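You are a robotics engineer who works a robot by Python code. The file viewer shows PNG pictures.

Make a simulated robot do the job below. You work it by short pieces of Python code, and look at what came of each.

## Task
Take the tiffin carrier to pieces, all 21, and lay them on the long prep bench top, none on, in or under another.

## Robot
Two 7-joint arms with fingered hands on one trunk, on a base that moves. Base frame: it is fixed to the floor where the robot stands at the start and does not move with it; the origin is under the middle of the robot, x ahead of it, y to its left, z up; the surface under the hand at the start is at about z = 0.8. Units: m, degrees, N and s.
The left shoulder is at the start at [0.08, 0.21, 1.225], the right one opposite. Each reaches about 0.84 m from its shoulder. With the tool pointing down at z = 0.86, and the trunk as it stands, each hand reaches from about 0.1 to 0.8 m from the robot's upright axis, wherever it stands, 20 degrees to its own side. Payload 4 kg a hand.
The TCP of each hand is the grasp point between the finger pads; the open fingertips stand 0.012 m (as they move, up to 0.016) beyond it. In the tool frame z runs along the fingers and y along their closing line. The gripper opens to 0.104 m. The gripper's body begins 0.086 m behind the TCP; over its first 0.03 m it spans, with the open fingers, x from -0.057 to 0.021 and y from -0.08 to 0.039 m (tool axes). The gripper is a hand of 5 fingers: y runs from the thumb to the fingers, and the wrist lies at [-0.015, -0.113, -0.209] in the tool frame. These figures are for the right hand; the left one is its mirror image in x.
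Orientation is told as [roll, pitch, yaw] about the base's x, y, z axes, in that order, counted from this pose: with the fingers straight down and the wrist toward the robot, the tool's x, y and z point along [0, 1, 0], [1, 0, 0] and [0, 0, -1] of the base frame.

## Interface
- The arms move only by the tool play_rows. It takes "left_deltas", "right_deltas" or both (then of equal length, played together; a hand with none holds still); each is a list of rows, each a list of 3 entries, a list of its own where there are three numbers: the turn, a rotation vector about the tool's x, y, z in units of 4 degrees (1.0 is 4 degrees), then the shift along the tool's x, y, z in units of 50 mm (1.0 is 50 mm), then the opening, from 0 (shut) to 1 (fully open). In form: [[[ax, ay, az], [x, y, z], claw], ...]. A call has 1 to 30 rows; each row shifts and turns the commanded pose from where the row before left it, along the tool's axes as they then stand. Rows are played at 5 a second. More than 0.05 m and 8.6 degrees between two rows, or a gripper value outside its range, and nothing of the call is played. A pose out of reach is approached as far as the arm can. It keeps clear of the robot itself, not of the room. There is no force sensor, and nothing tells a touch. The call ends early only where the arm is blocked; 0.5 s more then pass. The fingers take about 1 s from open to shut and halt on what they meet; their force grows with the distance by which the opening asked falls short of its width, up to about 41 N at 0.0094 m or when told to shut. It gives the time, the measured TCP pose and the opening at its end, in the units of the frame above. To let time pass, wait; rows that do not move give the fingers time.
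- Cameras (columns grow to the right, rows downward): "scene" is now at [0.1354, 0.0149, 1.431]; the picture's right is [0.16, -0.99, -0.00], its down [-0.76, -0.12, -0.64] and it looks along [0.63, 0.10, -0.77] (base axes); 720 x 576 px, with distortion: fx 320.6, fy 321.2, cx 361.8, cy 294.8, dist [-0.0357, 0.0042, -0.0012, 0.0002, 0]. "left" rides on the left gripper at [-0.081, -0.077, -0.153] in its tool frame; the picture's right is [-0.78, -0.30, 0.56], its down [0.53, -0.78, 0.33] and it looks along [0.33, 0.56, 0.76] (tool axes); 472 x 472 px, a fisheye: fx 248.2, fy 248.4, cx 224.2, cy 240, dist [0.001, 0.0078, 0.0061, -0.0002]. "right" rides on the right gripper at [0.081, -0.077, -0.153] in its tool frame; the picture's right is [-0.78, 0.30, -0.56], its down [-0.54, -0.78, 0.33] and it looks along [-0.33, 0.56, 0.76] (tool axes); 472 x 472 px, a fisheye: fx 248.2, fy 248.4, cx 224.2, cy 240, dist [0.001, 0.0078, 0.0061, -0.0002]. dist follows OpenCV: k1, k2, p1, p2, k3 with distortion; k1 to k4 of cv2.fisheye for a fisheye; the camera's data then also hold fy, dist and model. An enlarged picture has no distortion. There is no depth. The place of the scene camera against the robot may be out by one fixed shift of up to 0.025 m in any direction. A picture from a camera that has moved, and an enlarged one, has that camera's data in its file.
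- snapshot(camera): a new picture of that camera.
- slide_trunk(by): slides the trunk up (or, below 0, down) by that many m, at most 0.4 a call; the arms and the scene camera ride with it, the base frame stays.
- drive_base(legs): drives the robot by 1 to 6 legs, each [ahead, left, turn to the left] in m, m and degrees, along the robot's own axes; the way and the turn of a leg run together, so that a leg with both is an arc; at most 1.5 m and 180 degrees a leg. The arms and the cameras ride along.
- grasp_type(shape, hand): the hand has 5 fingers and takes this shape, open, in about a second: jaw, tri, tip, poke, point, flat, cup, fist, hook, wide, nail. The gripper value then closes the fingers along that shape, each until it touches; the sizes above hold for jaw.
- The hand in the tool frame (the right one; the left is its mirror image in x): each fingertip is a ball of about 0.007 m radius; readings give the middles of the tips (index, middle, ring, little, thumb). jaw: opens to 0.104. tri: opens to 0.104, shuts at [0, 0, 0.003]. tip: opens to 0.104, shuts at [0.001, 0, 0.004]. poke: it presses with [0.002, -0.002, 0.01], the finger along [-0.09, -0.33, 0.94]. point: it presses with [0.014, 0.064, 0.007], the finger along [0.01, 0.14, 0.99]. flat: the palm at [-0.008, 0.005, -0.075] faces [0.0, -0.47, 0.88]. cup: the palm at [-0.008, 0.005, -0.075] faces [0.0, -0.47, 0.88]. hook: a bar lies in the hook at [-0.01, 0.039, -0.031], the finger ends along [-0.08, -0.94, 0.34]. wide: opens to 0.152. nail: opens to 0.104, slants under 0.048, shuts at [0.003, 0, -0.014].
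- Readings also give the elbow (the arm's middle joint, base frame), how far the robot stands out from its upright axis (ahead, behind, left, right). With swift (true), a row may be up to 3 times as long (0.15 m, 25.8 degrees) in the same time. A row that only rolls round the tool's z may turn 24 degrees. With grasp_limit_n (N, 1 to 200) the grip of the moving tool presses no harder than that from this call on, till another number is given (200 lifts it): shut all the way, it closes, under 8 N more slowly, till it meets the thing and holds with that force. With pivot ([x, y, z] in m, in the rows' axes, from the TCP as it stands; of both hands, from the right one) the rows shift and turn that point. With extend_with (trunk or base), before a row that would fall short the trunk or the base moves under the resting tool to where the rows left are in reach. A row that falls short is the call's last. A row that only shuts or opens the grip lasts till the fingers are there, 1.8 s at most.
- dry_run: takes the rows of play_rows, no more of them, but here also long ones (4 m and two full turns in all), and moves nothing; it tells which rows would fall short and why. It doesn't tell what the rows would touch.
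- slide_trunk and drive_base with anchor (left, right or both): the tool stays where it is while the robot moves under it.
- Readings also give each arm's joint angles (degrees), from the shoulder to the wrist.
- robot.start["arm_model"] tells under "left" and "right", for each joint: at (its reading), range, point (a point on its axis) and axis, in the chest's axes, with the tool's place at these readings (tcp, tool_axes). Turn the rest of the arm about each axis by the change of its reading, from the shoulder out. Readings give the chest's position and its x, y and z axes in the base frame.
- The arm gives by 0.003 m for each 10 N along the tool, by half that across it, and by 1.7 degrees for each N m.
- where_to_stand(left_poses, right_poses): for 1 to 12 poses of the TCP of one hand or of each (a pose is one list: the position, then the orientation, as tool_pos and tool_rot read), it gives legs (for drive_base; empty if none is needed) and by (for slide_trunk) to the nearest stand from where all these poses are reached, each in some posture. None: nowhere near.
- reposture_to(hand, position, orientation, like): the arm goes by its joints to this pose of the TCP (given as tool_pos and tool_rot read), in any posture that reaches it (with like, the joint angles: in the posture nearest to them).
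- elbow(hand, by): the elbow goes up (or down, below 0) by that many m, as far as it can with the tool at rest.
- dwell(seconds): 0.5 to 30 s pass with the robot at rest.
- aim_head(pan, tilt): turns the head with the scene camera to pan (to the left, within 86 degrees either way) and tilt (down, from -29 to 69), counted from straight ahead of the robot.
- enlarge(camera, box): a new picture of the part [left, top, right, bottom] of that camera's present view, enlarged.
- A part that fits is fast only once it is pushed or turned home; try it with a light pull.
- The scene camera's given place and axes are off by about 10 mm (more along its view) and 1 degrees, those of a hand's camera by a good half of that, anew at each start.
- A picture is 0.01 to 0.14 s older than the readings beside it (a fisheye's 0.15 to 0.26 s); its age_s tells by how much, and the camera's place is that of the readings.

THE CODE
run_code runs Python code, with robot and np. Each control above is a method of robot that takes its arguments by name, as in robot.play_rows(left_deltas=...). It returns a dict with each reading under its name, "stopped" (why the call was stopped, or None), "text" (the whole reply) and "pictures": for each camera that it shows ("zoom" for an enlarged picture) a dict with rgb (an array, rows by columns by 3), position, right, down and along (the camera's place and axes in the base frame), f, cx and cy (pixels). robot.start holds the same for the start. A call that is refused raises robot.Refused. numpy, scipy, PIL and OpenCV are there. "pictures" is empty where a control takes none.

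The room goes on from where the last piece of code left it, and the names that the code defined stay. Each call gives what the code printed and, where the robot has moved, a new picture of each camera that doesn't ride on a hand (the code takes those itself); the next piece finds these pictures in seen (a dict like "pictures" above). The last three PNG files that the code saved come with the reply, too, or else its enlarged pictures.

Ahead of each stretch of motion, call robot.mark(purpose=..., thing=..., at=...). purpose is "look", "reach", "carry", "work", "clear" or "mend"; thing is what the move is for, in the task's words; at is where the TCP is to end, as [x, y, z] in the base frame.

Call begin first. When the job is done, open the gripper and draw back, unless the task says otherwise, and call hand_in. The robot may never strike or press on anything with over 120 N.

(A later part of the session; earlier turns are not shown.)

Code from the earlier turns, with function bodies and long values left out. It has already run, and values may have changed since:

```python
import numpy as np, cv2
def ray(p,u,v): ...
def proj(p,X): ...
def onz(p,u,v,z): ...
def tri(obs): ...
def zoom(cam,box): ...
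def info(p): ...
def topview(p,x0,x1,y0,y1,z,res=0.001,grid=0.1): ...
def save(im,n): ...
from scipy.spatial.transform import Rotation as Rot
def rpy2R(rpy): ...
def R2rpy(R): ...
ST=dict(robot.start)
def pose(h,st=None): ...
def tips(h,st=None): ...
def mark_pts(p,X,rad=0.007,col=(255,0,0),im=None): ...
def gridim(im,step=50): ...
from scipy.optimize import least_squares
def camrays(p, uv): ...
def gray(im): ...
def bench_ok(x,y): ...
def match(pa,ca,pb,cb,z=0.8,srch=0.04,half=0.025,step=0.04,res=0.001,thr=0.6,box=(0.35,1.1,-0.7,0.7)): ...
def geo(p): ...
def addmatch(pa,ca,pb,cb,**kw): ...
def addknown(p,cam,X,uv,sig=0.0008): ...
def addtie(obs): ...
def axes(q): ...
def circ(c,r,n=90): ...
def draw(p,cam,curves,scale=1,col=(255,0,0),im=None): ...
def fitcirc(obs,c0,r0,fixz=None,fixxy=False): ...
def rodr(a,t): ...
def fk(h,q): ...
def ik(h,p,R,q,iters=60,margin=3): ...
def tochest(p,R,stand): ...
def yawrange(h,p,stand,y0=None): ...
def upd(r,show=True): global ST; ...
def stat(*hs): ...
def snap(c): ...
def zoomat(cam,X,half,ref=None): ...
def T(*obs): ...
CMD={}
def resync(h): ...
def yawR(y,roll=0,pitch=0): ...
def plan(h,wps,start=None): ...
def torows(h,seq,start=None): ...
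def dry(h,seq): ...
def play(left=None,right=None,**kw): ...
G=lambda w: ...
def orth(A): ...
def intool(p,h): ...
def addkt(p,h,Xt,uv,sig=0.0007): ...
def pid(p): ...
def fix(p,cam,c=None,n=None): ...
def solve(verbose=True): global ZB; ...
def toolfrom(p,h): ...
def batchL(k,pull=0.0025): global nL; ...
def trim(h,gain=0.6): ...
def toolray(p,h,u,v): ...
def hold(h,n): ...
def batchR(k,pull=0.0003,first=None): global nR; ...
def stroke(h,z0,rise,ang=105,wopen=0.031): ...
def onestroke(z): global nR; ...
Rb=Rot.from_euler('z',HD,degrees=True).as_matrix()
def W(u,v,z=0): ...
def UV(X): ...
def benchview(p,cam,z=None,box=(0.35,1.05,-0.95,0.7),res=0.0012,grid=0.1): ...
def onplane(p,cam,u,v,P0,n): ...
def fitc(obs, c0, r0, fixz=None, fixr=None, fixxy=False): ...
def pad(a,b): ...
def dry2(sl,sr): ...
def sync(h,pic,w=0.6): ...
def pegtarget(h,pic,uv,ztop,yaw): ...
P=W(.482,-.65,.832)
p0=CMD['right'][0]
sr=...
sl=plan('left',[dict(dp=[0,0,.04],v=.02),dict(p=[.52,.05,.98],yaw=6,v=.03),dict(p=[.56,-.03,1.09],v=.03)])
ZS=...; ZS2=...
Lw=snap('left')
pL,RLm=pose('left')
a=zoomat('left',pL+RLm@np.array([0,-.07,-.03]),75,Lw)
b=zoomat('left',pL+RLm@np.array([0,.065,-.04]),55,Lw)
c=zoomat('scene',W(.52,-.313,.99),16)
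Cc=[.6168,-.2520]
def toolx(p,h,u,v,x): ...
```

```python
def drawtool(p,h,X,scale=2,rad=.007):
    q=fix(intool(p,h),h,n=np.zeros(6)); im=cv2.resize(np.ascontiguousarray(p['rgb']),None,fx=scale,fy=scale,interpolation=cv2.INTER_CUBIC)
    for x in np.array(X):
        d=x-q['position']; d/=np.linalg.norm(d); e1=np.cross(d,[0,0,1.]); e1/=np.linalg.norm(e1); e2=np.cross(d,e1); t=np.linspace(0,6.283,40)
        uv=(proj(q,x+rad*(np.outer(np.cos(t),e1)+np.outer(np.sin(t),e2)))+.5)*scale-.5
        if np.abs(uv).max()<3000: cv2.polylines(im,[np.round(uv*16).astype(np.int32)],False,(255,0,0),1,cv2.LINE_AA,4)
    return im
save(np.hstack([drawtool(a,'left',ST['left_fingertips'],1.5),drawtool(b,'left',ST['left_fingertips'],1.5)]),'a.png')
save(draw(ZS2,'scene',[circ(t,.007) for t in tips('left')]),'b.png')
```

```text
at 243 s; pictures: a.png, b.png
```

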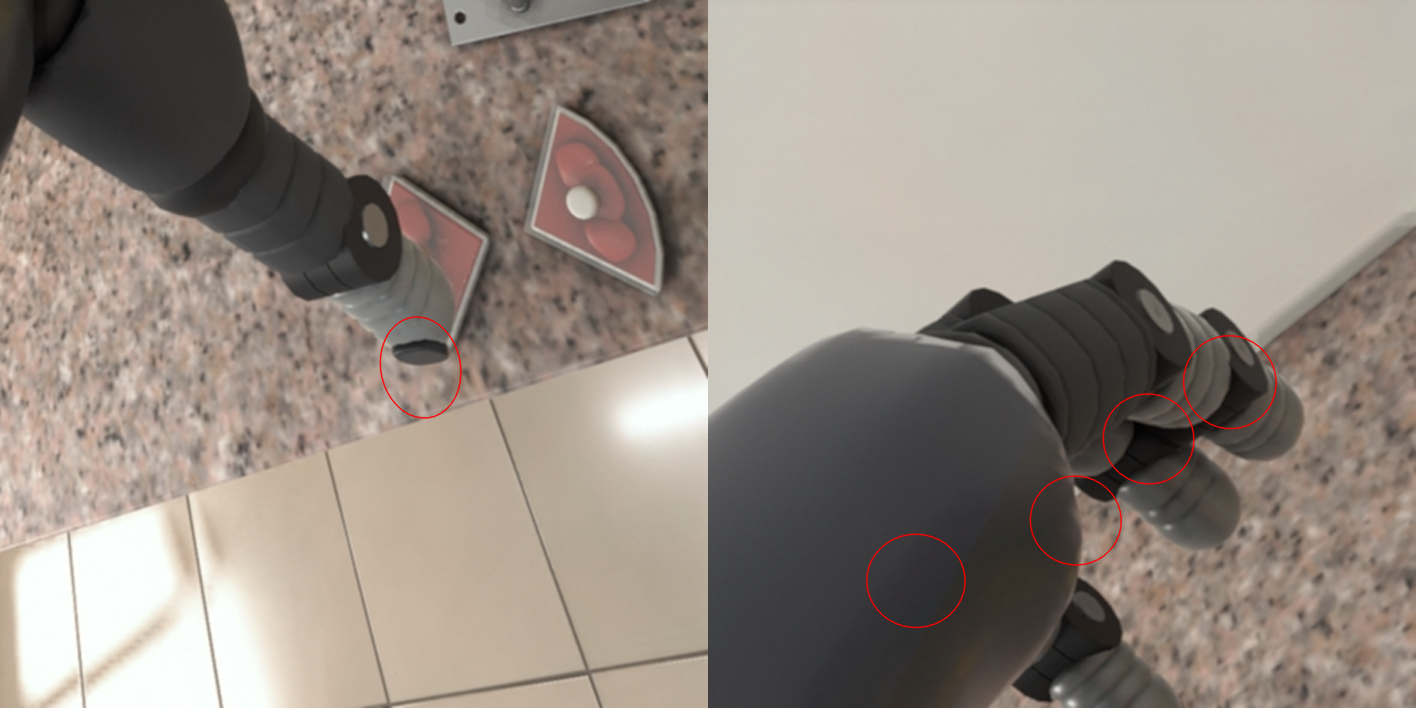

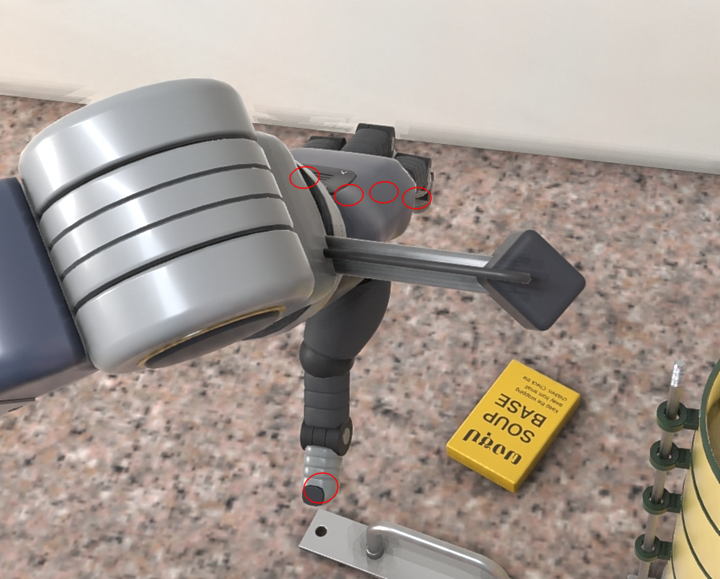

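```python
trim('left')
C=np.array([.6162,-.2523]); eu=Rb[:,0]; ev=Rb[:,1]
Xp=np.array([*C,0])-0.0688*eu; print(Xp)
robot.mark(purpose='reach',thing='top tin',at=[round(Xp[0],3),round(Xp[1],3),1.015])
upd(robot.grasp_type(shape='tri',hand='left')); CMD['left'][2]=1.0
P=W(.482,-.65,.832)
sr=plan('right',[dict(p=P+[0,0,.01],v=.012),dict(p=P+[0,0,0.0005],v=.004),dict(g=G(.028)),dict(dp=[0,0,.04],v=.02),dict(p=W(.50,-.60,.93),v=.03)])
sl=plan('left',[dict(p=[.535,-.14,1.10],g=G(.05)),dict(p=[Xp[0],Xp[1],1.085],yaw=5.8,g=G(.03)),dict(p=[Xp[0],Xp[1],1.05],v=.02)])
robot.mark(purpose='carry',thing='fourth quarter tub',at=np.round(P,3).tolist())
if dry2(sl,sr):
    play(left=sl,right=sr)
    ZL=zoomat('left',[Xp[0]+.02,Xp[1],1.03],100); ZS=zoomat('scene',[.617,-.252,1.0],44); ZR=zoomat('right',P,80)
    print(toolfrom(ZL,'left')[0],ST['left_fingertips'])
```

```text
[ 0.5478 -0.2593  0.    ]
12 ['every row is in reach']
left t 247.5 [0.5452, -0.2588, 1.0513] [-0.2, -0.2, 5.9] w 0.0275 err mm [-2.6  0.5  1.3] deg [-0.2 -0.2  0.1]
right t 247.5 [0.5576, -0.544, 0.9285] [0.1, 0.4, 10.2] w 0.0283 err mm [-0.5  2.4 -1.5] deg [0.  0.4 0.2]
[ 0.5466 -0.2594  1.0512] [[-0.0088, 0.0224, 0.0039], [0.0084, 0.0224, 0.0036], [0.0249, -0.0075, -0.0557], [0.0358, -0.0076, -0.0612], [-0.0004, -0.0224, 0.0031]]
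at 248 s; pictures: scene, 336_zoom.png, 338_zoom.png, 340_zoom.png
```

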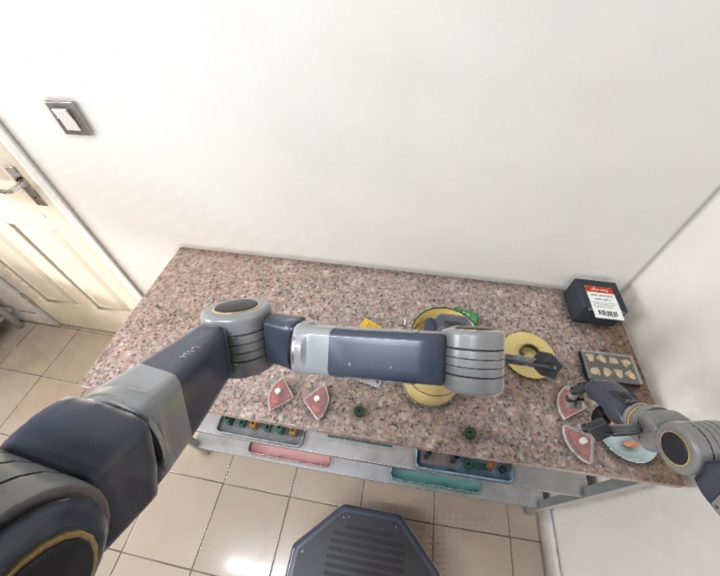

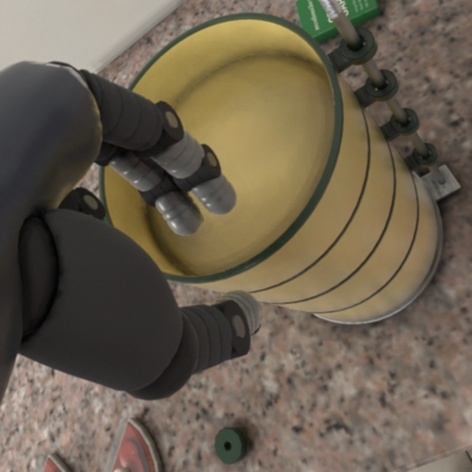

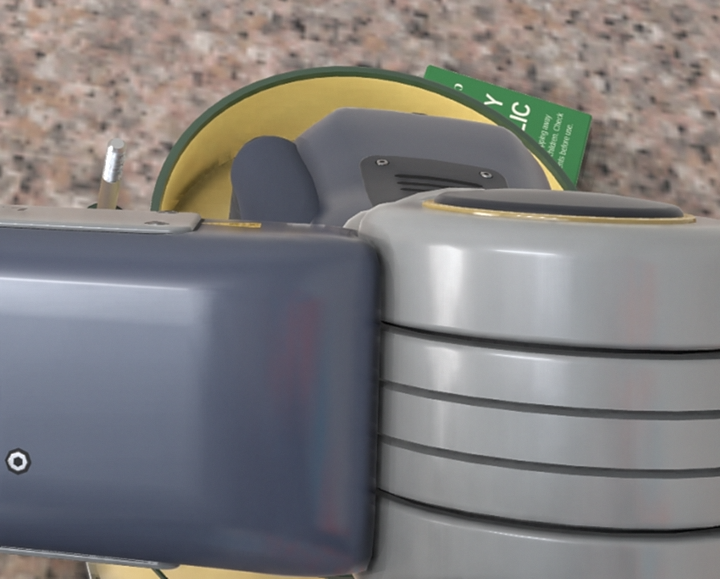

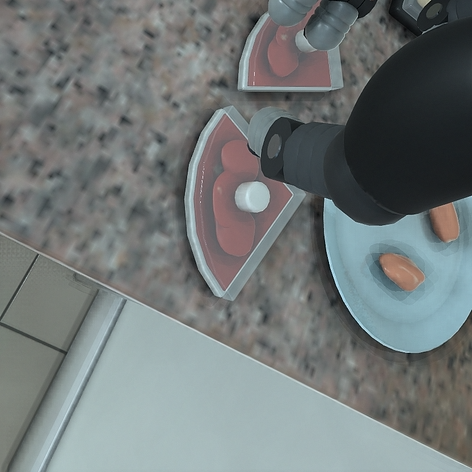

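```python
def autorim(p,cam,c0,r0,win=6,n=120,mask=None,show=True,name='a.png'):
    """find the dark green rim line near the predicted circle"""
    q=fix(p,cam); im=p['rgb'].astype(np.float32); pts=[]
    c=circ(c0,r0,n+1)[:-1]; uv=proj(q,c); tan=np.roll(uv,-1,0)-np.roll(uv,1,0); tan/=np.linalg.norm(tan,axis=1)[:,None]; nr=np.c_[tan[:,1],-tan[:,0]]
    s=np.arange(-win,win+.01,.5)
    for u,d in zip(uv,nr):
        xy=(u+s[:,None]*d).astype(np.float32)
        if xy.min()<1 or xy[:,0].max()>im.shape[1]-2 or xy[:,1].max()>im.shape[0]-2: continue
        col=cv2.remap(im,xy[:,0][None],xy[:,1][None],cv2.INTER_LINEAR)[0]
        g=(col[:,1]>col[:,0]*1.06)&(col[:,1]>col[:,2]*1.03)&(col[:,1]<125)
        if g.sum()<3 or g[0] or g[-1]: continue
        i=np.where(g)[0]
        if i[-1]-i[0]+1>len(i)+2: continue
        pts.append(u+s[i].mean()*d)
    return np.array(pts)
pts_=autorim(ZL,'left',[*C,1.0235],.0693,win=12)
c,e_=fitc([(ZL,'left',pts_)],[*C,1.0235],.0693); print(len(pts_),c,e_)
c2,e_=fitc([(ZL,'left',pts_)],[*C,1.0235],.0693,fixr=.0693); print(c2,e_)
c3,e_=fitc([(ZL,'left',pts_)],[*C,1.0235],.0693,fixz=1.0235); print(c3,e_)
im=draw(ZL,'left',[circ(c3[:3],c3[3])],2)
for u in pts_: cv2.circle(im,(int(u[0]*2),int(u[1]*2)),2,(0,0,255),-1)
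save(im,'a.png')
```

```text
83 [ 0.4874 -0.341   1.1996  0.0025] 0.0002
[ 0.6179 -0.252   1.021   0.0693] 0.0007
[ 0.6161 -0.2533  1.0235  0.0684] 0.0007
at 248 s; pictures: a.png
```

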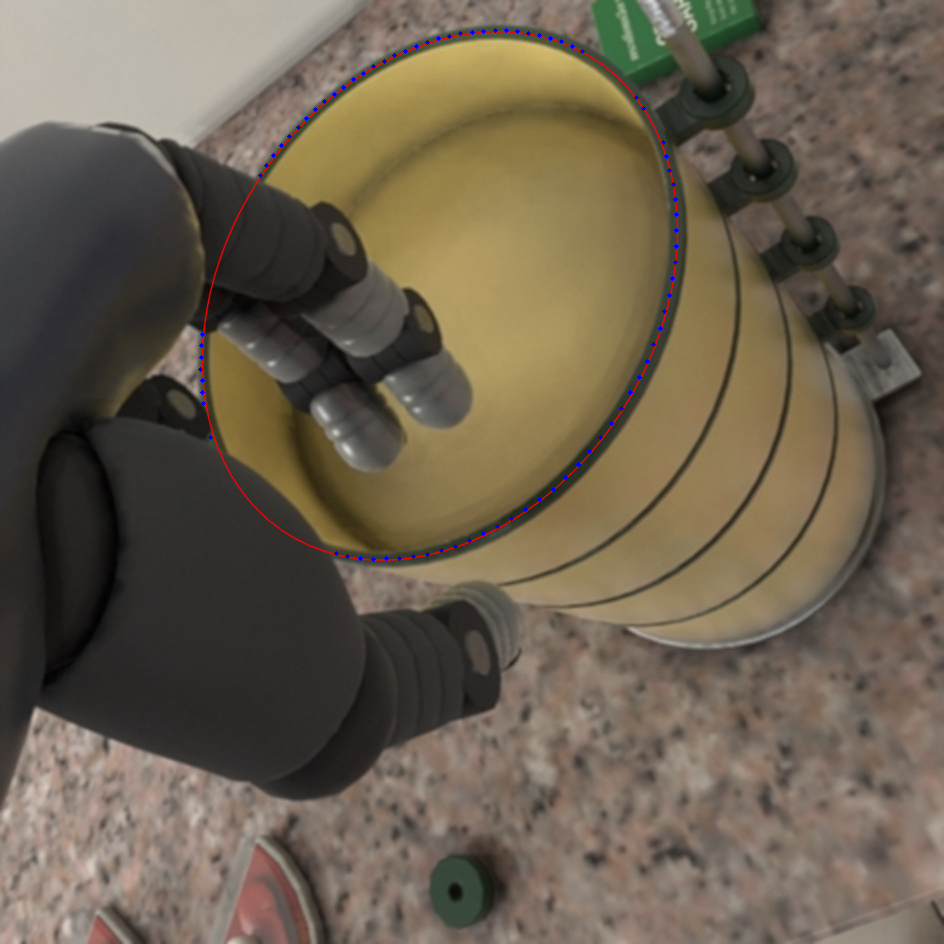

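```python
sync('left',ZL)
Xp=np.array([.6165,-.253,1.0165])-0.0682*eu
robot.mark(purpose='reach',thing='top tin',at=np.round(Xp,3).tolist())
play(left=plan('left',[dict(p=Xp+[0,0,.015],yaw=5.8,v=.012),dict(p=Xp,v=.008),dict(g=G(.008),n=2),dict(g=0),dict(n=1)]),grasp_limit_n=200)
print(ST['left_fingertips'])
a=zoomat('left',Xp+[.03,0,0],110)
robot.mark(purpose='carry',thing='top tin',at=np.round(W(.751,.03,.84),3).tolist())
play(left=plan('left',[dict(dp=[0,0,.008],v=.004),dict(dp=[0,0,.012],v=.006)]))
print(ST['left_fingertips'])
ZL=zoomat('left',Xp+[.03,0,0.01],120); ZR=zoomat('right',[.617,-.252,.98],70)
```

```text
left t 250.8 [0.5487, -0.2595, 1.0169] [-0.2, -0.3, 5.9] w 0.0057 err mm [0.1 0.4 0.4] deg [-0.2 -0.3  0.1]
[[-0.0084, 0.0077, 0.0035], [0.0089, 0.0088, 0.0024], [0.026, -0.0062, -0.0629], [0.0356, -0.0076, -0.0682], [-0.0012, -0.0045, 0.0]]
left t 252.1 [0.5479, -0.2598, 1.0363] [-0.4, -0.2, 5.8] w 0.0056 err mm [-0.7  0.1 -0.2] deg [-0.4 -0.2 -0. ]
[[-0.0084, 0.0077, 0.0035], [0.0089, 0.0088, 0.0024], [0.025, -0.0046, -0.065], [0.0373, -0.0052, -0.0703], [-0.0017, -0.0044, 0.0007]]
at 252 s; pictures: scene, 344_zoom.png, 347_zoom.png, 349_zoom.png
```

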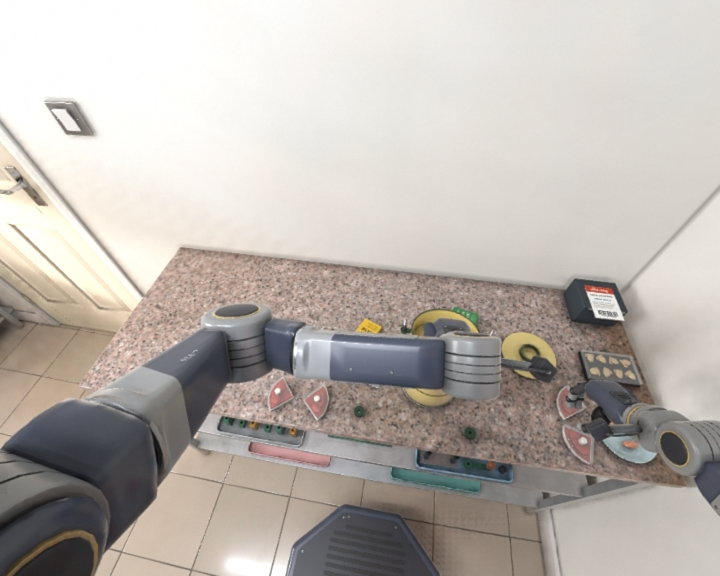

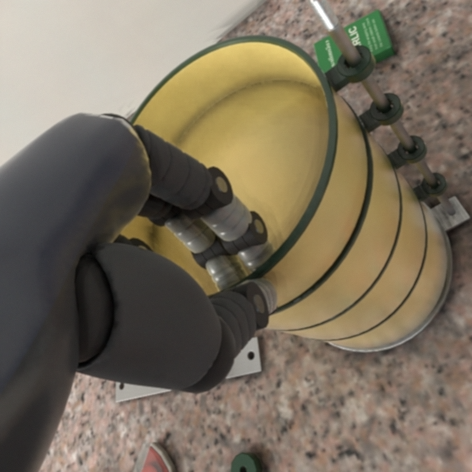

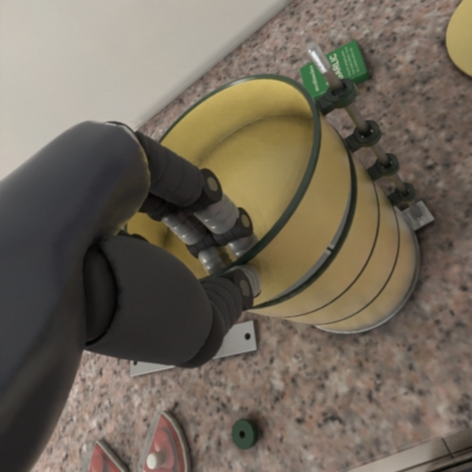

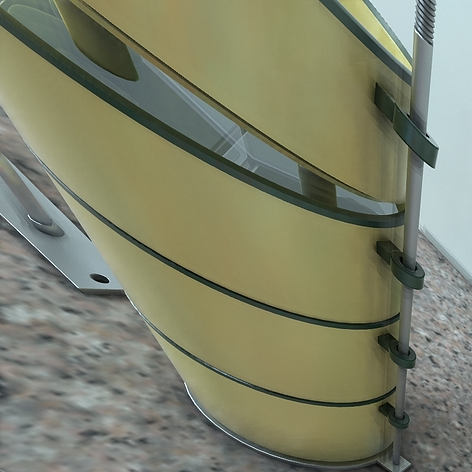

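```python
def tcirc(c,r,a,b,n=181):
    R=Rot.from_rotvec(np.radians(a)*ev+np.radians(b)*eu).as_matrix(); t=np.linspace(0,2*np.pi,n)
    return np.array(c)+np.c_[r*np.cos(t),r*np.sin(t),0*t]@R.T
def fittilt(obs,c0,r,a0=0):
    Q=[(fix(p,c),np.array(uv,float)) for p,c,uv in obs]
    def f(x):
        out=[]
        for q,uv in Q:
            c=proj(q,tcirc(x[:3],r,x[3]*100,x[4]*100,721)); dist=np.linalg.norm(x[:3]-q['position'])
            for pt in uv:
                i=np.argmin(np.linalg.norm(c[:-1]-pt,axis=1)); t=c[i+1]-c[i]; t/=np.linalg.norm(t); dd=pt-c[i]
                out.append((dd[0]*t[1]-dd[1]*t[0])*dist/q['f'])
        return np.r_[out,1e-3*(x[:3]-c0),1e-3*x[4]]
    s=least_squares(f,np.r_[c0,a0/100+1e-3,1e-3],x_scale=0.01,loss='soft_l1',f_scale=0.0007); x=s.x
    return x[:3],x[3]*100,x[4]*100,float(np.median(np.abs(s.fun)))
print(fittilt([(ZL,'left',[(260,77),(295,86),(315,112),(317,145),(305,185),(280,225),(245,258),(220,89),(180,120)])],[.616,-.253,1.033],.0686,9))
def pitchR(yaw,back): # fingers lean forward, wrist goes back: the far side of a held tin rises
    return Rot.from_rotvec(-np.radians(back)*np.array([-np.sin(np.radians(yaw)),np.cos(np.radians(yaw)),0])).as_matrix()@yawR(yaw)
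seq=plan('left',[dict(R=pitchR(5.8,16),w=4)]); dry('left',seq)
play(left=seq); print(ST['left_fingertips'])
ZL=zoomat('left',Xp+[.05,0,0.01],120); ZR=zoomat('right',[.617,-.252,1.0],70)
```

```text
(array([ 0.6225, -0.2502,  1.0212]), np.float64(9.53909383089122), np.float64(0.49155562475382925), 8.400986433945513e-05)
every row is in reach
left fingertips at the last pose, as now bent (base frame): [[0.558, -0.267, 1.036], [0.556, -0.25, 1.037], [0.523, -0.237, 1.098], [0.52, -0.225, 1.102], [0.545, -0.262, 1.036]]
left t 253.4 [0.5488, -0.2592, 1.0364] [-0.3, -16.2, 5.8] w 0.0055 err mm [ 0.2  0.7 -0.1] deg [-0.3 -0.2 -0.1]
[[-0.0077, 0.0085, 0.0032], [0.009, 0.0093, 0.0035], [0.0262, -0.0033, -0.0661], [0.0373, -0.0052, -0.0703], [-0.001, -0.0026, -0.0012]]
at 253 s; pictures: scene, 354_zoom.png, 356_zoom.png
```

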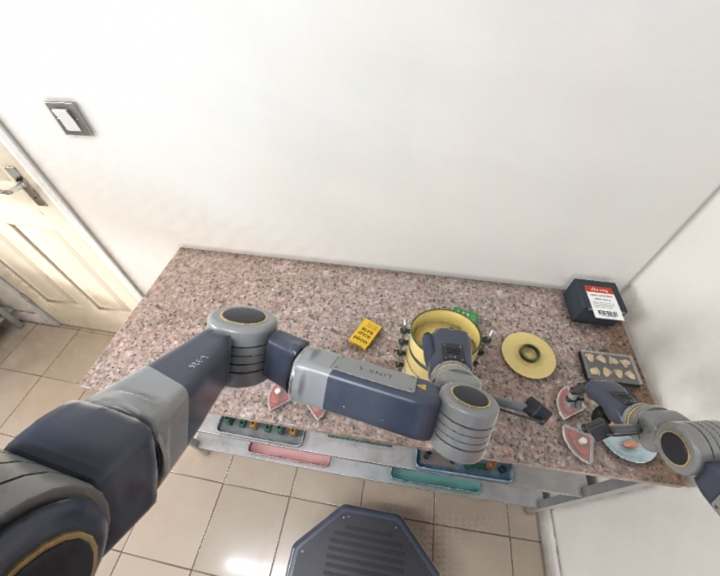

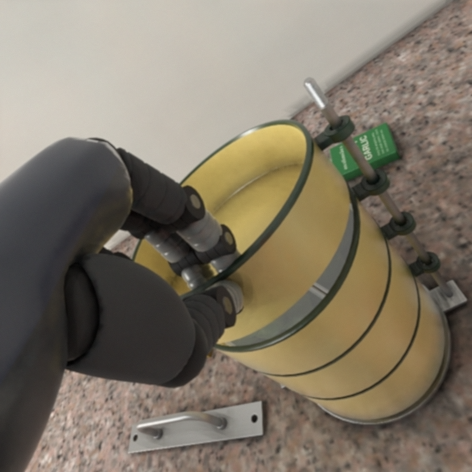

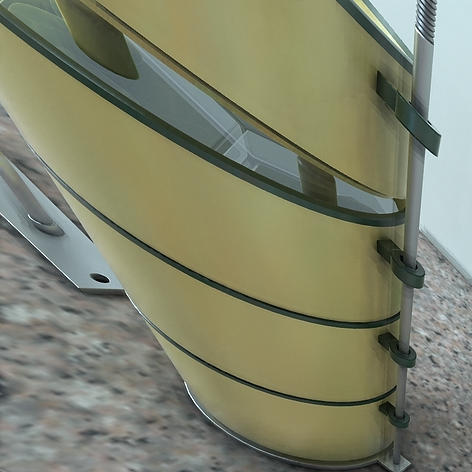

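```python
print(fittilt([(ZL,'left',[(285,122),(304,133),(309,160),(297,195),(270,232),(235,266),(195,291),(255,128),(215,153),(185,180)])],[.616,-.253,1.04],.0686,5))
ZS=zoomat('scene',[.617,-.252,1.03],44); a=zoomat('left',pose('left')[0],35); b=zoomat('right',[.66,-.28,1.0],35)
```

```text
(array([ 0.6315, -0.2482,  1.023 ]), np.float64(9.099053345217728), np.float64(-2.2604675232537517), 0.00019380372706555028)
at 253 s; pictures: 359_zoom.png, 361_zoom.png, 363_zoom.png
```

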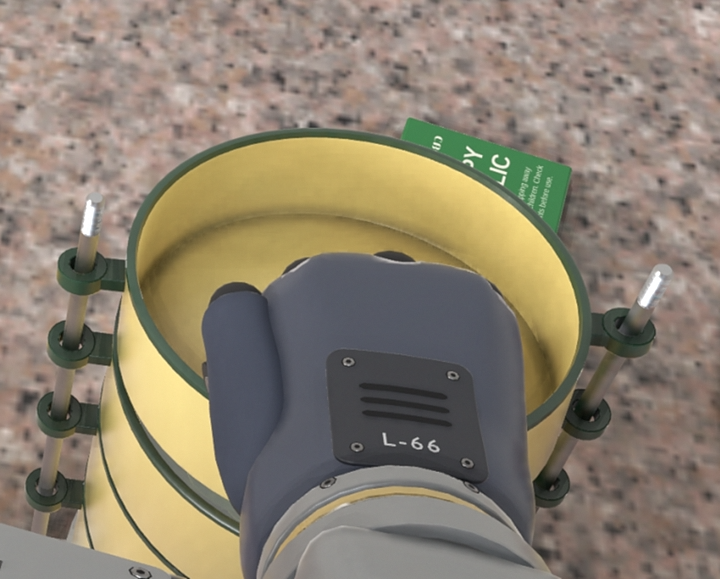

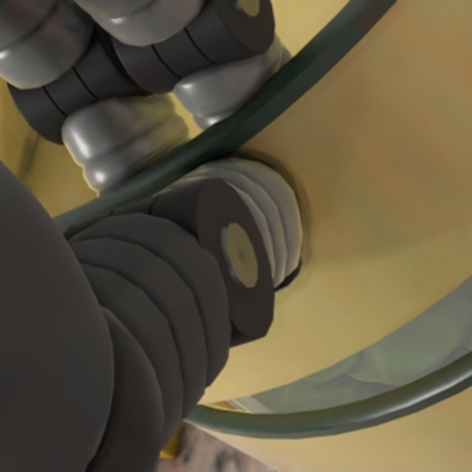

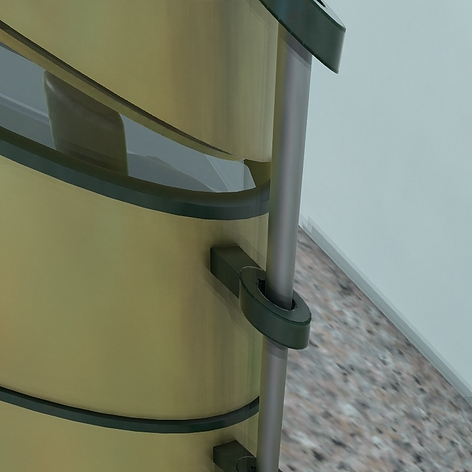

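```python
rimS=[(310,131),(220,150),(155,200),(131,260),(145,325),(195,392),(420,147),(500,190),(565,255),(588,320),(575,375),(540,415)]
print(fittilt([(ZL,'left',[(285,122),(304,133),(309,160),(297,195),(270,232),(235,266),(195,291),(255,128),(215,153),(185,180)]),(ZS,'scene',rimS)],[.616,-.253,1.04],.0686,5))
seq=plan('left',[dict(R=pitchR(5.8,30),w=4)]); dry('left',seq)
play(left=seq); print(ST['left_fingertips'])
ZL=zoomat('left',Xp+[.05,0,0.01],120); ZR=zoomat('right',[.617,-.252,1.0],70); ZS=zoomat('scene',[.617,-.252,1.03],44)
```

```text
(array([ 0.6161, -0.2508,  1.0344]), np.float64(11.243652869260243), np.float64(-2.3484854931513808), 0.00030540718332518636)
every row is in reach
left fingertips at the last pose, as now bent (base frame): [[0.559, -0.266, 1.039], [0.557, -0.25, 1.039], [0.51, -0.237, 1.092], [0.505, -0.226, 1.094], [0.546, -0.261, 1.036]]
left t 254.7 [0.549, -0.2596, 1.036] [-0.4, -30.4, 5.9] w 0.0053 err mm [ 0.4  0.3 -0.5] deg [-0.3 -0.4 -0.1]
[[-0.0077, 0.0085, 0.0032], [0.009, 0.0093, 0.0035], [0.0262, -0.0033, -0.0661], [0.0373, -0.0052, -0.0703], [-0.001, -0.0026, -0.0012]]
at 255 s; pictures: scene, 367_zoom.png, 369_zoom.png, 371_zoom.png
```

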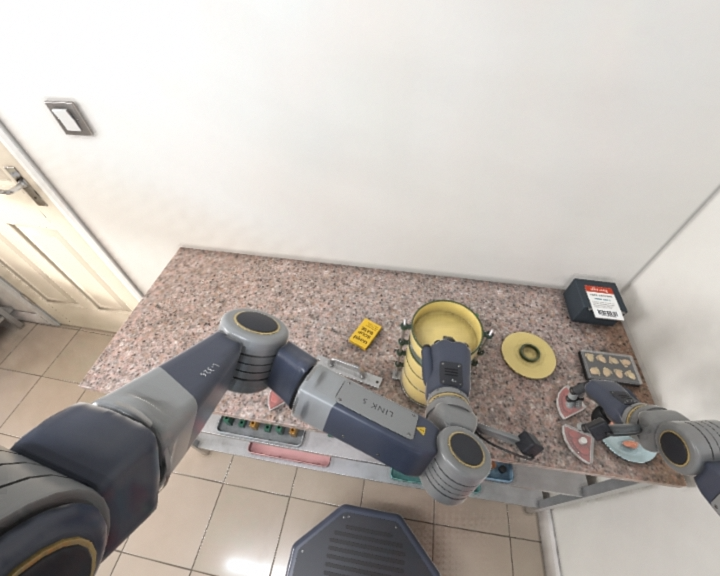

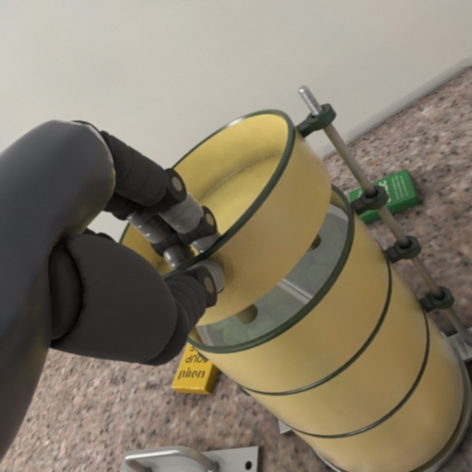

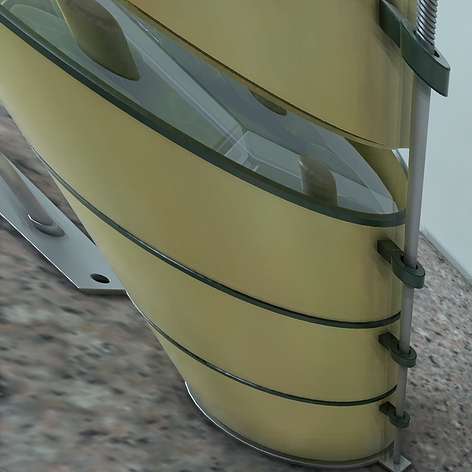

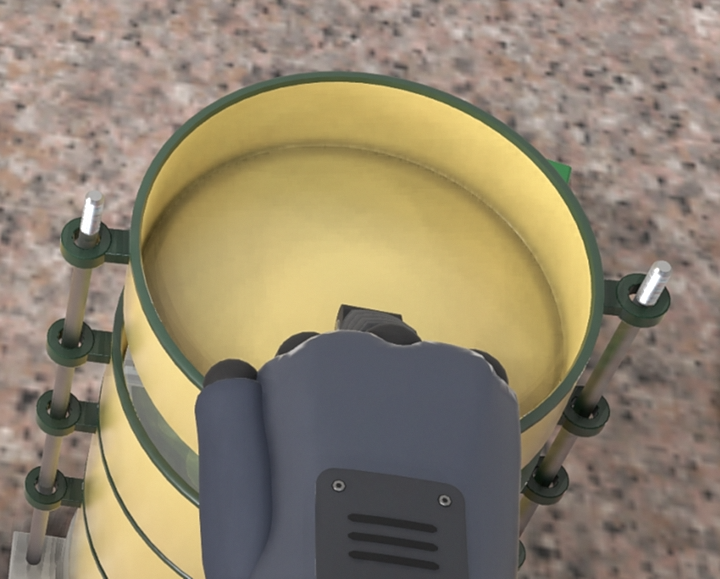

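```python
rimS=[(330,76),(230,100),(160,165),(135,240),(148,310),(195,380),(430,95),(510,140),(575,220),(597,295),(580,365),(535,415)]
rimL=[(270,111),(288,122),(291,148),(276,183),(250,213),(215,248),(240,119),(205,140),(178,163)]
c,a_,b_,e_=fittilt([(ZL,'left',rimL),(ZS,'scene',rimS)],[.616,-.253,1.045],.0686,0); print(c,a_,b_,e_,c-toolfrom(ZL,'left')[0])
p0=CMD['left'][0].copy(); Pt=W(.752,.03,.836)
sl=plan('left',[dict(dp=[0,0,.03],v=.0075,R=pitchR(5.8,28.5)),dict(p=[p0[0],p0[1],1.11],v=.02),dict(p=[p0[0]+.02,p0[1]+.10,1.125],v=.03),dict(p=[.64,.02,1.10],v=.035),dict(p=Pt+[-.02,-.01,.13],v=.035),dict(p=Pt+[0,0,.04],v=.03)])
print(len(sl)); dry('left',sl)
```

```text
[ 0.6175 -0.2506  1.0451] -0.3456379012542975 -1.9259993608327604 0.0002532345424607216 [0.0683 0.0081 0.0082]
27
every row is in reach
left fingertips at the last pose, as now bent (base frame): [[0.756, 0.099, 0.877], [0.755, 0.116, 0.876], [0.709, 0.128, 0.931], [0.704, 0.139, 0.933], [0.743, 0.104, 0.874]]
at 255 s; pictures: scene
```

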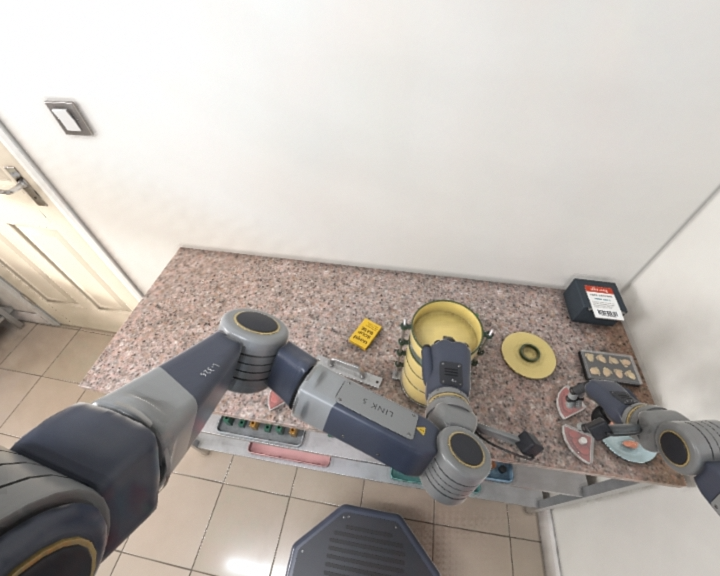

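```python
Rt=Rot.from_rotvec(np.radians(1.2)*eu).as_matrix()@pitchR(5.8,30)
play(left=plan('left',[dict(dp=[0,0,.03],v=.0075,R=Rt),dict(p=[p0[0],p0[1],1.11],v=.02)]))
print(ST['left_fingertips'])
ZL=zoomat('left',pose('left')[0]+[.05,0,-.01],120); ZS=zoomat('scene',[.617,-.252,1.07],55)
```

```text
left t 256.5 [0.5489, -0.2588, 1.1102] [1.0, -30.0, 5.5] w 0.0053 err mm [0.3 1.1 0.2] deg [-0.3 -0.   0.2]
[[-0.0077, 0.0085, 0.0032], [0.0094, 0.008, 0.003], [0.0262, -0.0033, -0.0661], [0.0373, -0.0052, -0.0703], [-0.001, -0.0026, -0.0012]]
at 257 s; pictures: scene, 377_zoom.png, 379_zoom.png
```

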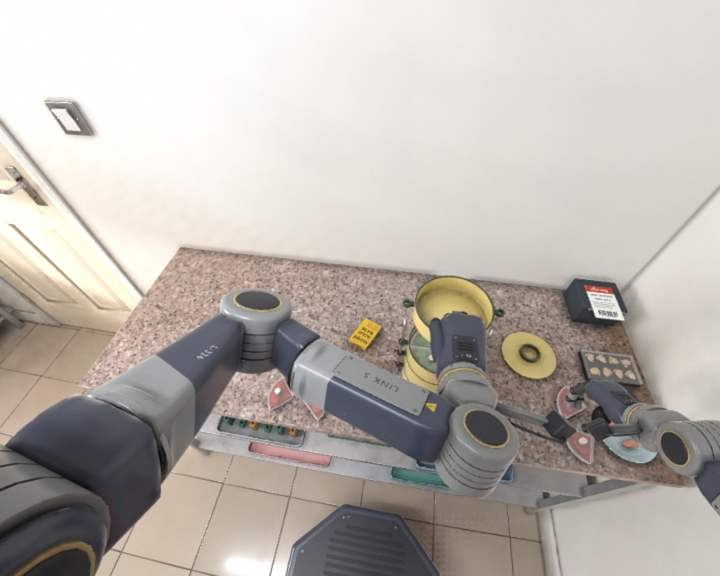

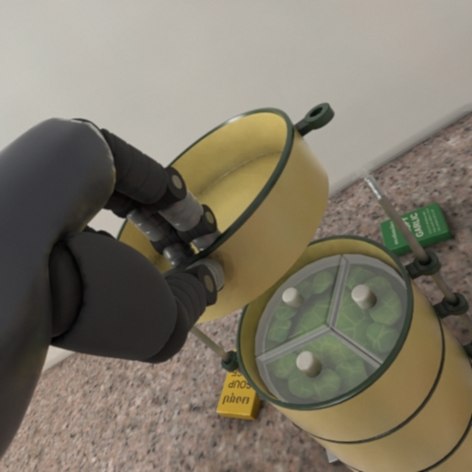

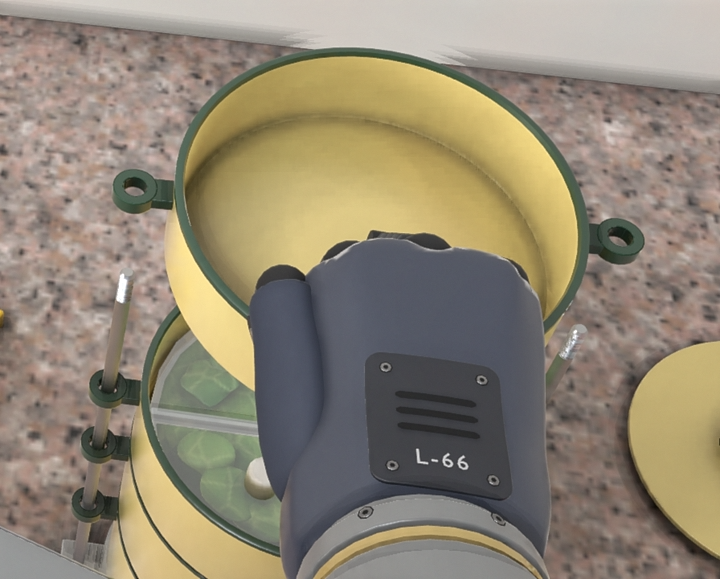

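```python
sl=plan('left',[dict(p=[p0[0]+.005,p0[1]+.03,1.12],v=.02),dict(p=[p0[0]+.025,p0[1]+.12,1.125],v=.033),dict(p=[.64,.02,1.10],v=.037),dict(p=Pt+[-.02,-.01,.13],v=.037),dict(p=Pt+[0,0,.035],v=.03)])
dry('left',sl); play(left=sl)
print(ST['left_fingertips'])
ZL=zoomat('left',pose('left')[0]+[.05,0,-.01],120); ZS=zoomat('scene',pose('left')[0]+[.06,0,0],44); ZS2=zoomat('scene',[.617,-.252,.98],40)
```

```text
every row is in reach
left fingertips at the last pose, as now bent (base frame): [[0.755, 0.099, 0.872], [0.753, 0.116, 0.872], [0.706, 0.127, 0.926], [0.701, 0.138, 0.929], [0.742, 0.105, 0.87]]
left t 261.5 [0.7463, 0.1068, 0.8699] [1.1, -30.2, 5.5] w 0.0053 err mm [ 1.2  1.  -1.1] deg [-0.2 -0.2  0.2]
[[-0.0075, 0.0076, 0.0032], [0.0094, 0.008, 0.003], [0.0262, -0.0033, -0.0661], [0.0373, -0.0052, -0.0703], [-0.0016, -0.003, -0.0002]]
at 262 s; pictures: scene, 384_zoom.png, 386_zoom.png, 388_zoom.png
```

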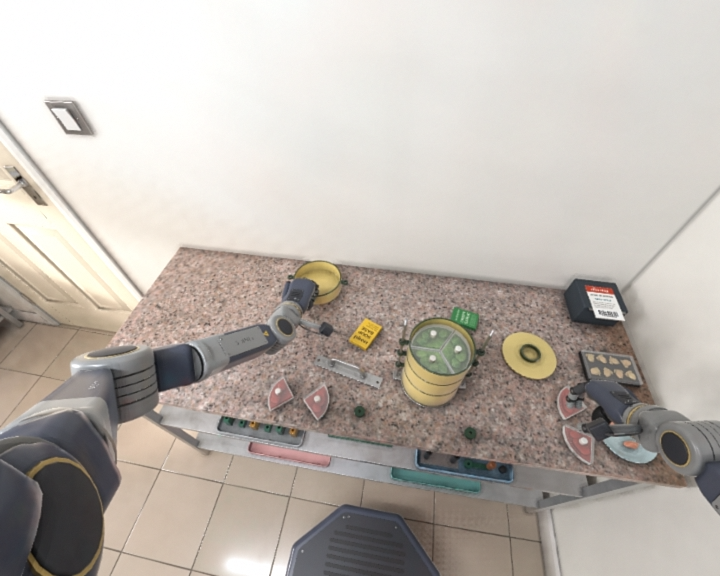

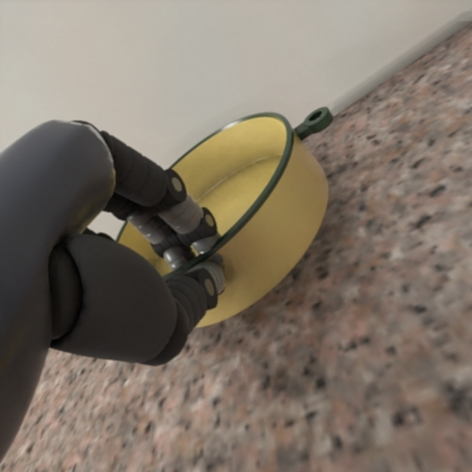

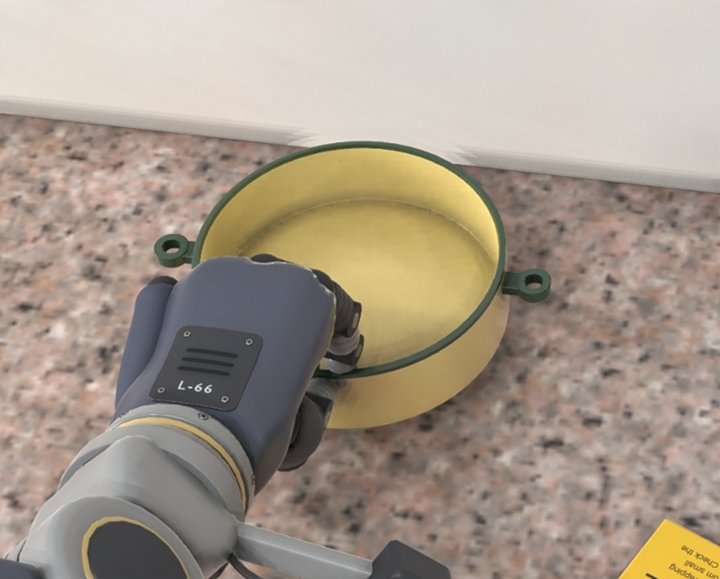

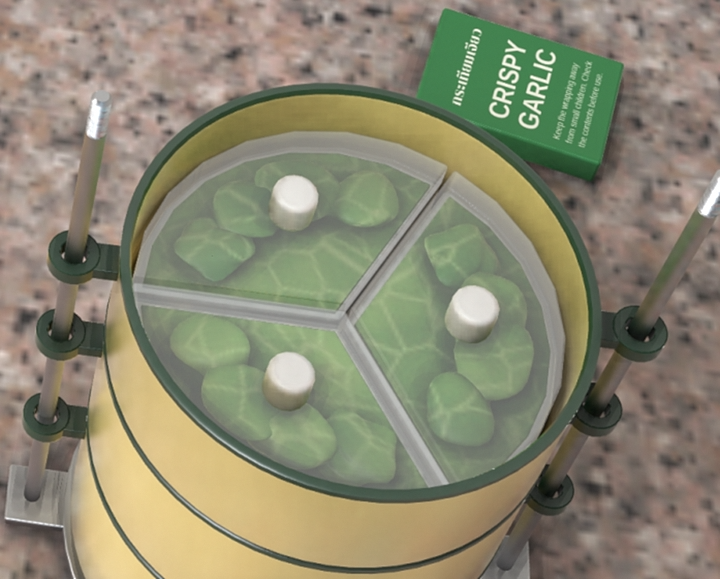

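```python
q=fix(ZS2,'scene'); ZT2=ZS2
pegpx={'bl':(295,190),'r':(473,300),'fl':(290,366)}
rp=autorim(ZS2,'scene',[*C,.985],.0688,win=14); rim2,e_=fitc([(ZS2,'scene',rp)],[*C,.985],.0688,fixr=.0688); print(len(rp),rim2,e_)
for z in (.978,.98,.982,.984):
    Ps={k:onz(q,*v,z) for k,v in pegpx.items()}; c=np.mean(list(Ps.values()),0); print(z,c,[round(np.linalg.norm(p-c),4) for p in Ps.values()],[round(np.degrees(np.arctan2(*(p-c)[1::-1])),1) for p in Ps.values()])
print('rods',onz(q,101,97,1.0585),onz(q,717,178,1.0585))
RODS=np.array([[.608,-.1682],[.625,-.335]])
# rough hand (right-hand tool frame): capsules a,b,radius ; tri shape nearly shut
HAND=[((.009,.02,.004),(.009,.034,-.010),.009),((.009,.034,-.010),(.009,.045,-.034),.0095),((.009,.045,-.034),(.012,.025,-.075),.011),
((-.009,.02,.004),(-.009,.034,-.010),.009),((-.009,.034,-.010),(-.009,.045,-.034),.0095),((-.009,.045,-.034),(-.009,.028,-.075),.011),
((-.027,-.006,-.056),(-.028,.012,-.035),.009),((-.028,.012,-.035),(-.029,.035,-.04),.01),((-.029,.035,-.04),(-.029,.025,-.078),.011),
((-.037,-.007,-.062),(-.043,.008,-.045),.009),((-.043,.008,-.045),(-.046,.028,-.05),.01),((-.046,.028,-.05),(-.046,.018,-.083),.011),
((0,-.021,.003),(0,-.034,-.018),.0095),((0,-.034,-.018),(0,-.046,-.046),.012),((0,-.046,-.046),(-.002,-.046,-.09),.019),
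((.008,.025,-.078),(.003,-.035,-.12),.016),((-.043,.02,-.082),(-.036,-.035,-.12),.016),((-.017,.025,-.08),(-.017,-.04,-.12),.018),
((-.015,-.052,-.128),(-.015,-.075,-.158),.04),((-.015,-.09,-.18),(-.015,-.113,-.209),.05),
((.02,-.07,-.15),(.081,-.085,-.163),.012),((.083,-.081,-.158),(.085,-.083,-.163),.024)]
def rodclear(h,p,R):
    best=(9,None)
    for k,(a,b,r) in enumerate(HAND):
        a=np.array(a);b=np.array(b)
        if h=='left': a=a*[-1,1,1]; b=b*[-1,1,1]
        P=p+(a+np.linspace(0,1,8)[:,None]*(b-a))@R.T
        for j,rod in enumerate(RODS):
            d=np.sqrt(((P[:,:2]-rod)**2).sum(1)+np.maximum(P[:,2]-1.0585,0)**2).min()-r-.0025
            if d<best[0]: best=(round(float(d),4),k,j)
    return best
def pathclear(h,seq): return min((rodclear(h,p,R)+(i,) for i,(p,R,g) in enumerate(seq)),key=lambda t:t[0])
PEG={k:onz(q,*v,.981) for k,v in pegpx.items()}
for k,h,ys in(('fl','right',(25,35,45,55,66)),('r','left',(-10,0,6,15)),('bl','right',(-45,-35,-28,-20)),('bl','left',(-90,-70,-54,-40))):
    print(k,h,[(y,rodclear(h,PEG[k]-[0,0,.002],yawR(y))) for y in ys])
```

```text
90 [ 0.6176 -0.2518  0.9831  0.0688] 0.0016
0.978 [ 0.6186 -0.251   0.978 ] [np.float64(0.0353), np.float64(0.0355), np.float64(0.0354)] [np.float64(35.9), np.float64(-84.1), np.float64(155.7)]
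0.98 [ 0.6173 -0.2508  0.98  ] [np.float64(0.0352), np.float64(0.0353), np.float64(0.0353)] [np.float64(35.9), np.float64(-84.1), np.float64(155.7)]
0.982 [ 0.6161 -0.2506  0.982 ] [np.float64(0.0351), np.float64(0.0352), np.float64(0.0352)] [np.float64(35.9), np.float64(-84.1), np.float64(155.7)]
0.984 [ 0.6148 -0.2503  0.984 ] [np.float64(0.035), np.float64(0.0351), np.float64(0.035)] [np.float64(35.9), np.float64(-84.1), np.float64(155.7)]
rods [ 0.6092 -0.1684  1.0585] [ 0.6255 -0.3324  1.0585]
fl right [(25, (0.0295, 2, 0)), (35, (0.0223, 2, 0)), (45, (0.0164, 2, 0)), (55, (0.0129, 2, 0)), (66, (0.0133, 2, 0))]
r left [(-10, (0.0223, 15, 1)), (0, (0.0253, 15, 1)), (6, (0.0264, 15, 1)), (15, (0.0279, 15, 1))]
bl right [(-45, (0.0082, 14, 0)), (-35, (0.014, 14, 0)), (-28, (0.0189, 14, 0)), (-20, (0.025, 14, 0))]
bl left [(-90, (0.0189, 14, 0)), (-70, (0.0069, 14, 0)), (-54, (0.0049, 14, 0)), (-40, (0.0093, 18, 0))]
at 262 s; pictures: none, as the robot has not moved
```

```python
PEG={k:onz(q,*v,.9793) for k,v in pegpx.items()}; trim('right'); 
robot.mark(purpose='carry',thing='top tin',at=np.round(Pt,3).tolist())
Pf=PEG['fl']
sl=plan('left',[dict(p=Pt+[0,0,.01],v=.01),dict(p=Pt,v=.003)])
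sr=plan('right',[dict(p=[.54,-.47,1.04],yaw=22),dict(p=[.545,-.35,1.095],yaw=34),dict(p=[Pf[0]-.01,Pf[1]-.01,1.075],yaw=40,g=G(.026)),dict(p=[Pf[0],Pf[1],1.012],v=.025)])
print(pathclear('right',sr))
if dry2(sl,sr):
    play(left=sl,right=sr)
    ZL=zoomat('left',pose('left')[0]+[.05,0,-.01],120); ZR=zoomat('right',Pf+[0,0,.01],70); ZS=zoomat('scene',pose('left')[0]+[.06,0,0],44)
    print(ST['left_fingertips'],toolfrom(ZL,'left')[0])
```

```text
(0.0194, 2, 0, 13)
14 ['every row is in reach']
left t 265.4 [0.746, 0.1062, 0.8366] [1.1, -30.2, 5.5] w 0.0053 err mm [0.9 0.4 0.6] deg [-0.2 -0.2  0.2]
right t 265.4 [0.5853, -0.2344, 1.0113] [0.1, 0.1, 39.9] w 0.027 err mm [-0.3  1.9 -0.7] deg [ 0.   0.1 -0.1]
[[-0.0075, 0.0076, 0.0032], [0.0098, 0.0071, 0.0025], [0.0262, -0.0033, -0.0661], [0.0373, -0.0052, -0.0703], [-0.0016, -0.003, -0.0002]] [0.7456 0.1059 0.8367]
at 265 s; pictures: scene, 393_zoom.png, 395_zoom.png, 397_zoom.png
```

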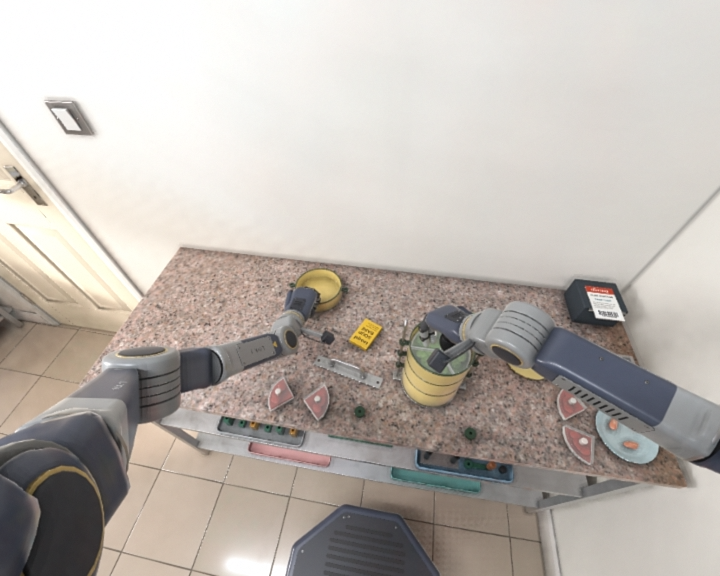

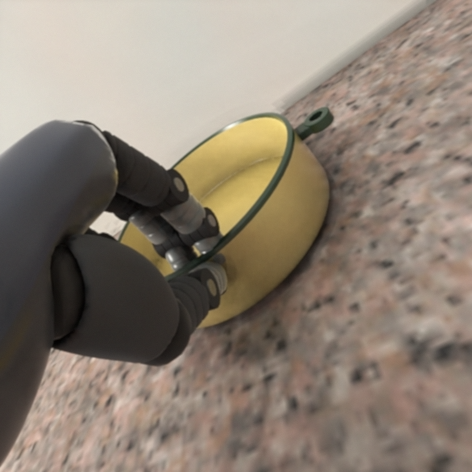

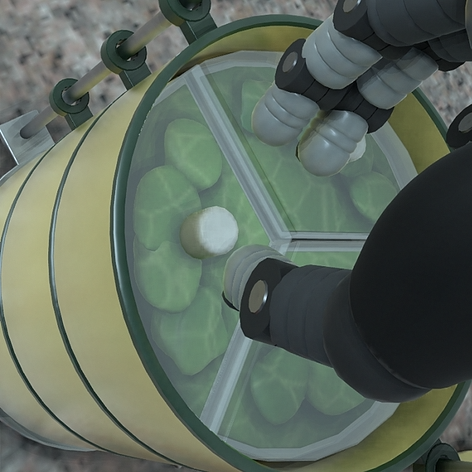

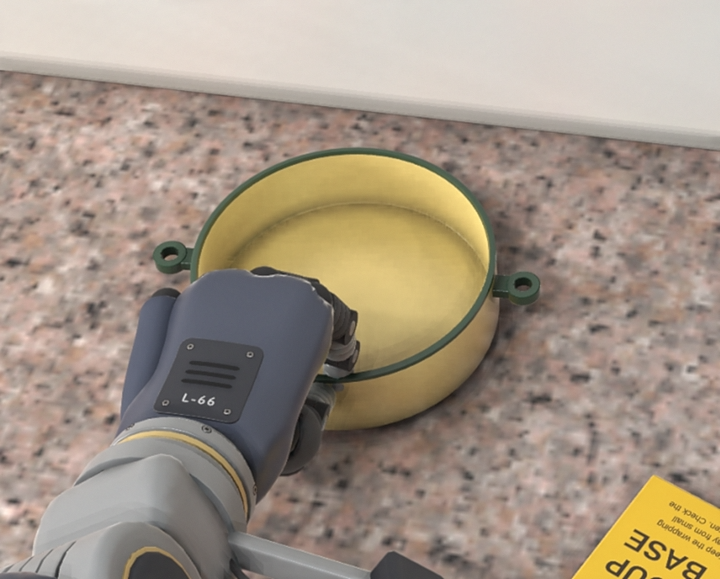

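```python
print(T((ZR,'right',217,230),(ZS2,'scene',*pegpx['fl'])))
sync('right',ZR); X=pegtarget('right',ZR,(217,230),.9793,40); print(X,Pf)
robot.mark(purpose='reach',thing='first third tub',at=np.round(X,3).tolist())
sl=plan('left',[dict(dp=[0,0,-.002],n=2),dict(g=G(.012),n=2),dict(g=G(.028))])
sr=plan('right',[dict(p=X+[0,0,.012],yaw=40,v=.012),dict(p=X,v=.005)])
play(left=sl,right=sr)
play(right=plan('right',[dict(g=0),dict(n=1)]),grasp_limit_n=14)
a=zoomat('left',pose('left')[0]+[.05,0,-.01],120); b=zoomat('right',X,40); print(ST['right_fingertips'])
save(np.hstack([a['rgb'],b['rgb']]),'a.png')
```

```text
(array([ 0.6329, -0.2448,  0.8969]), [0.0009, 0.0009])
[ 0.5826 -0.2392  0.9777] [ 0.5856 -0.2363  0.9793]
left t 266.9 [0.7454, 0.1059, 0.8329] [1.1, -30.1, 5.5] w 0.0281 err mm [ 0.3  0.1 -1.1] deg [-0.2 -0.1  0.2]
right t 266.9 [0.5827, -0.2398, 0.9777] [0.0, 0.1, 39.9] w 0.027 err mm [ 0.1 -0.6  0. ] deg [-0.1  0.1 -0.1]
right t 268.8 [0.5828, -0.2398, 0.9781] [0.1, 0.1, 39.9] w 0.0062 err mm [ 0.2 -0.6  0.4] deg [ 0.   0.1 -0.1]
[[0.008, 0.0107, 0.0042], [-0.0091, 0.0067, 0.0031], [-0.025, -0.007, -0.0617], [-0.0356, -0.007, -0.0681], [-0.0002, -0.0094, 0.0022]]
at 269 s; pictures: scene, a.png
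```

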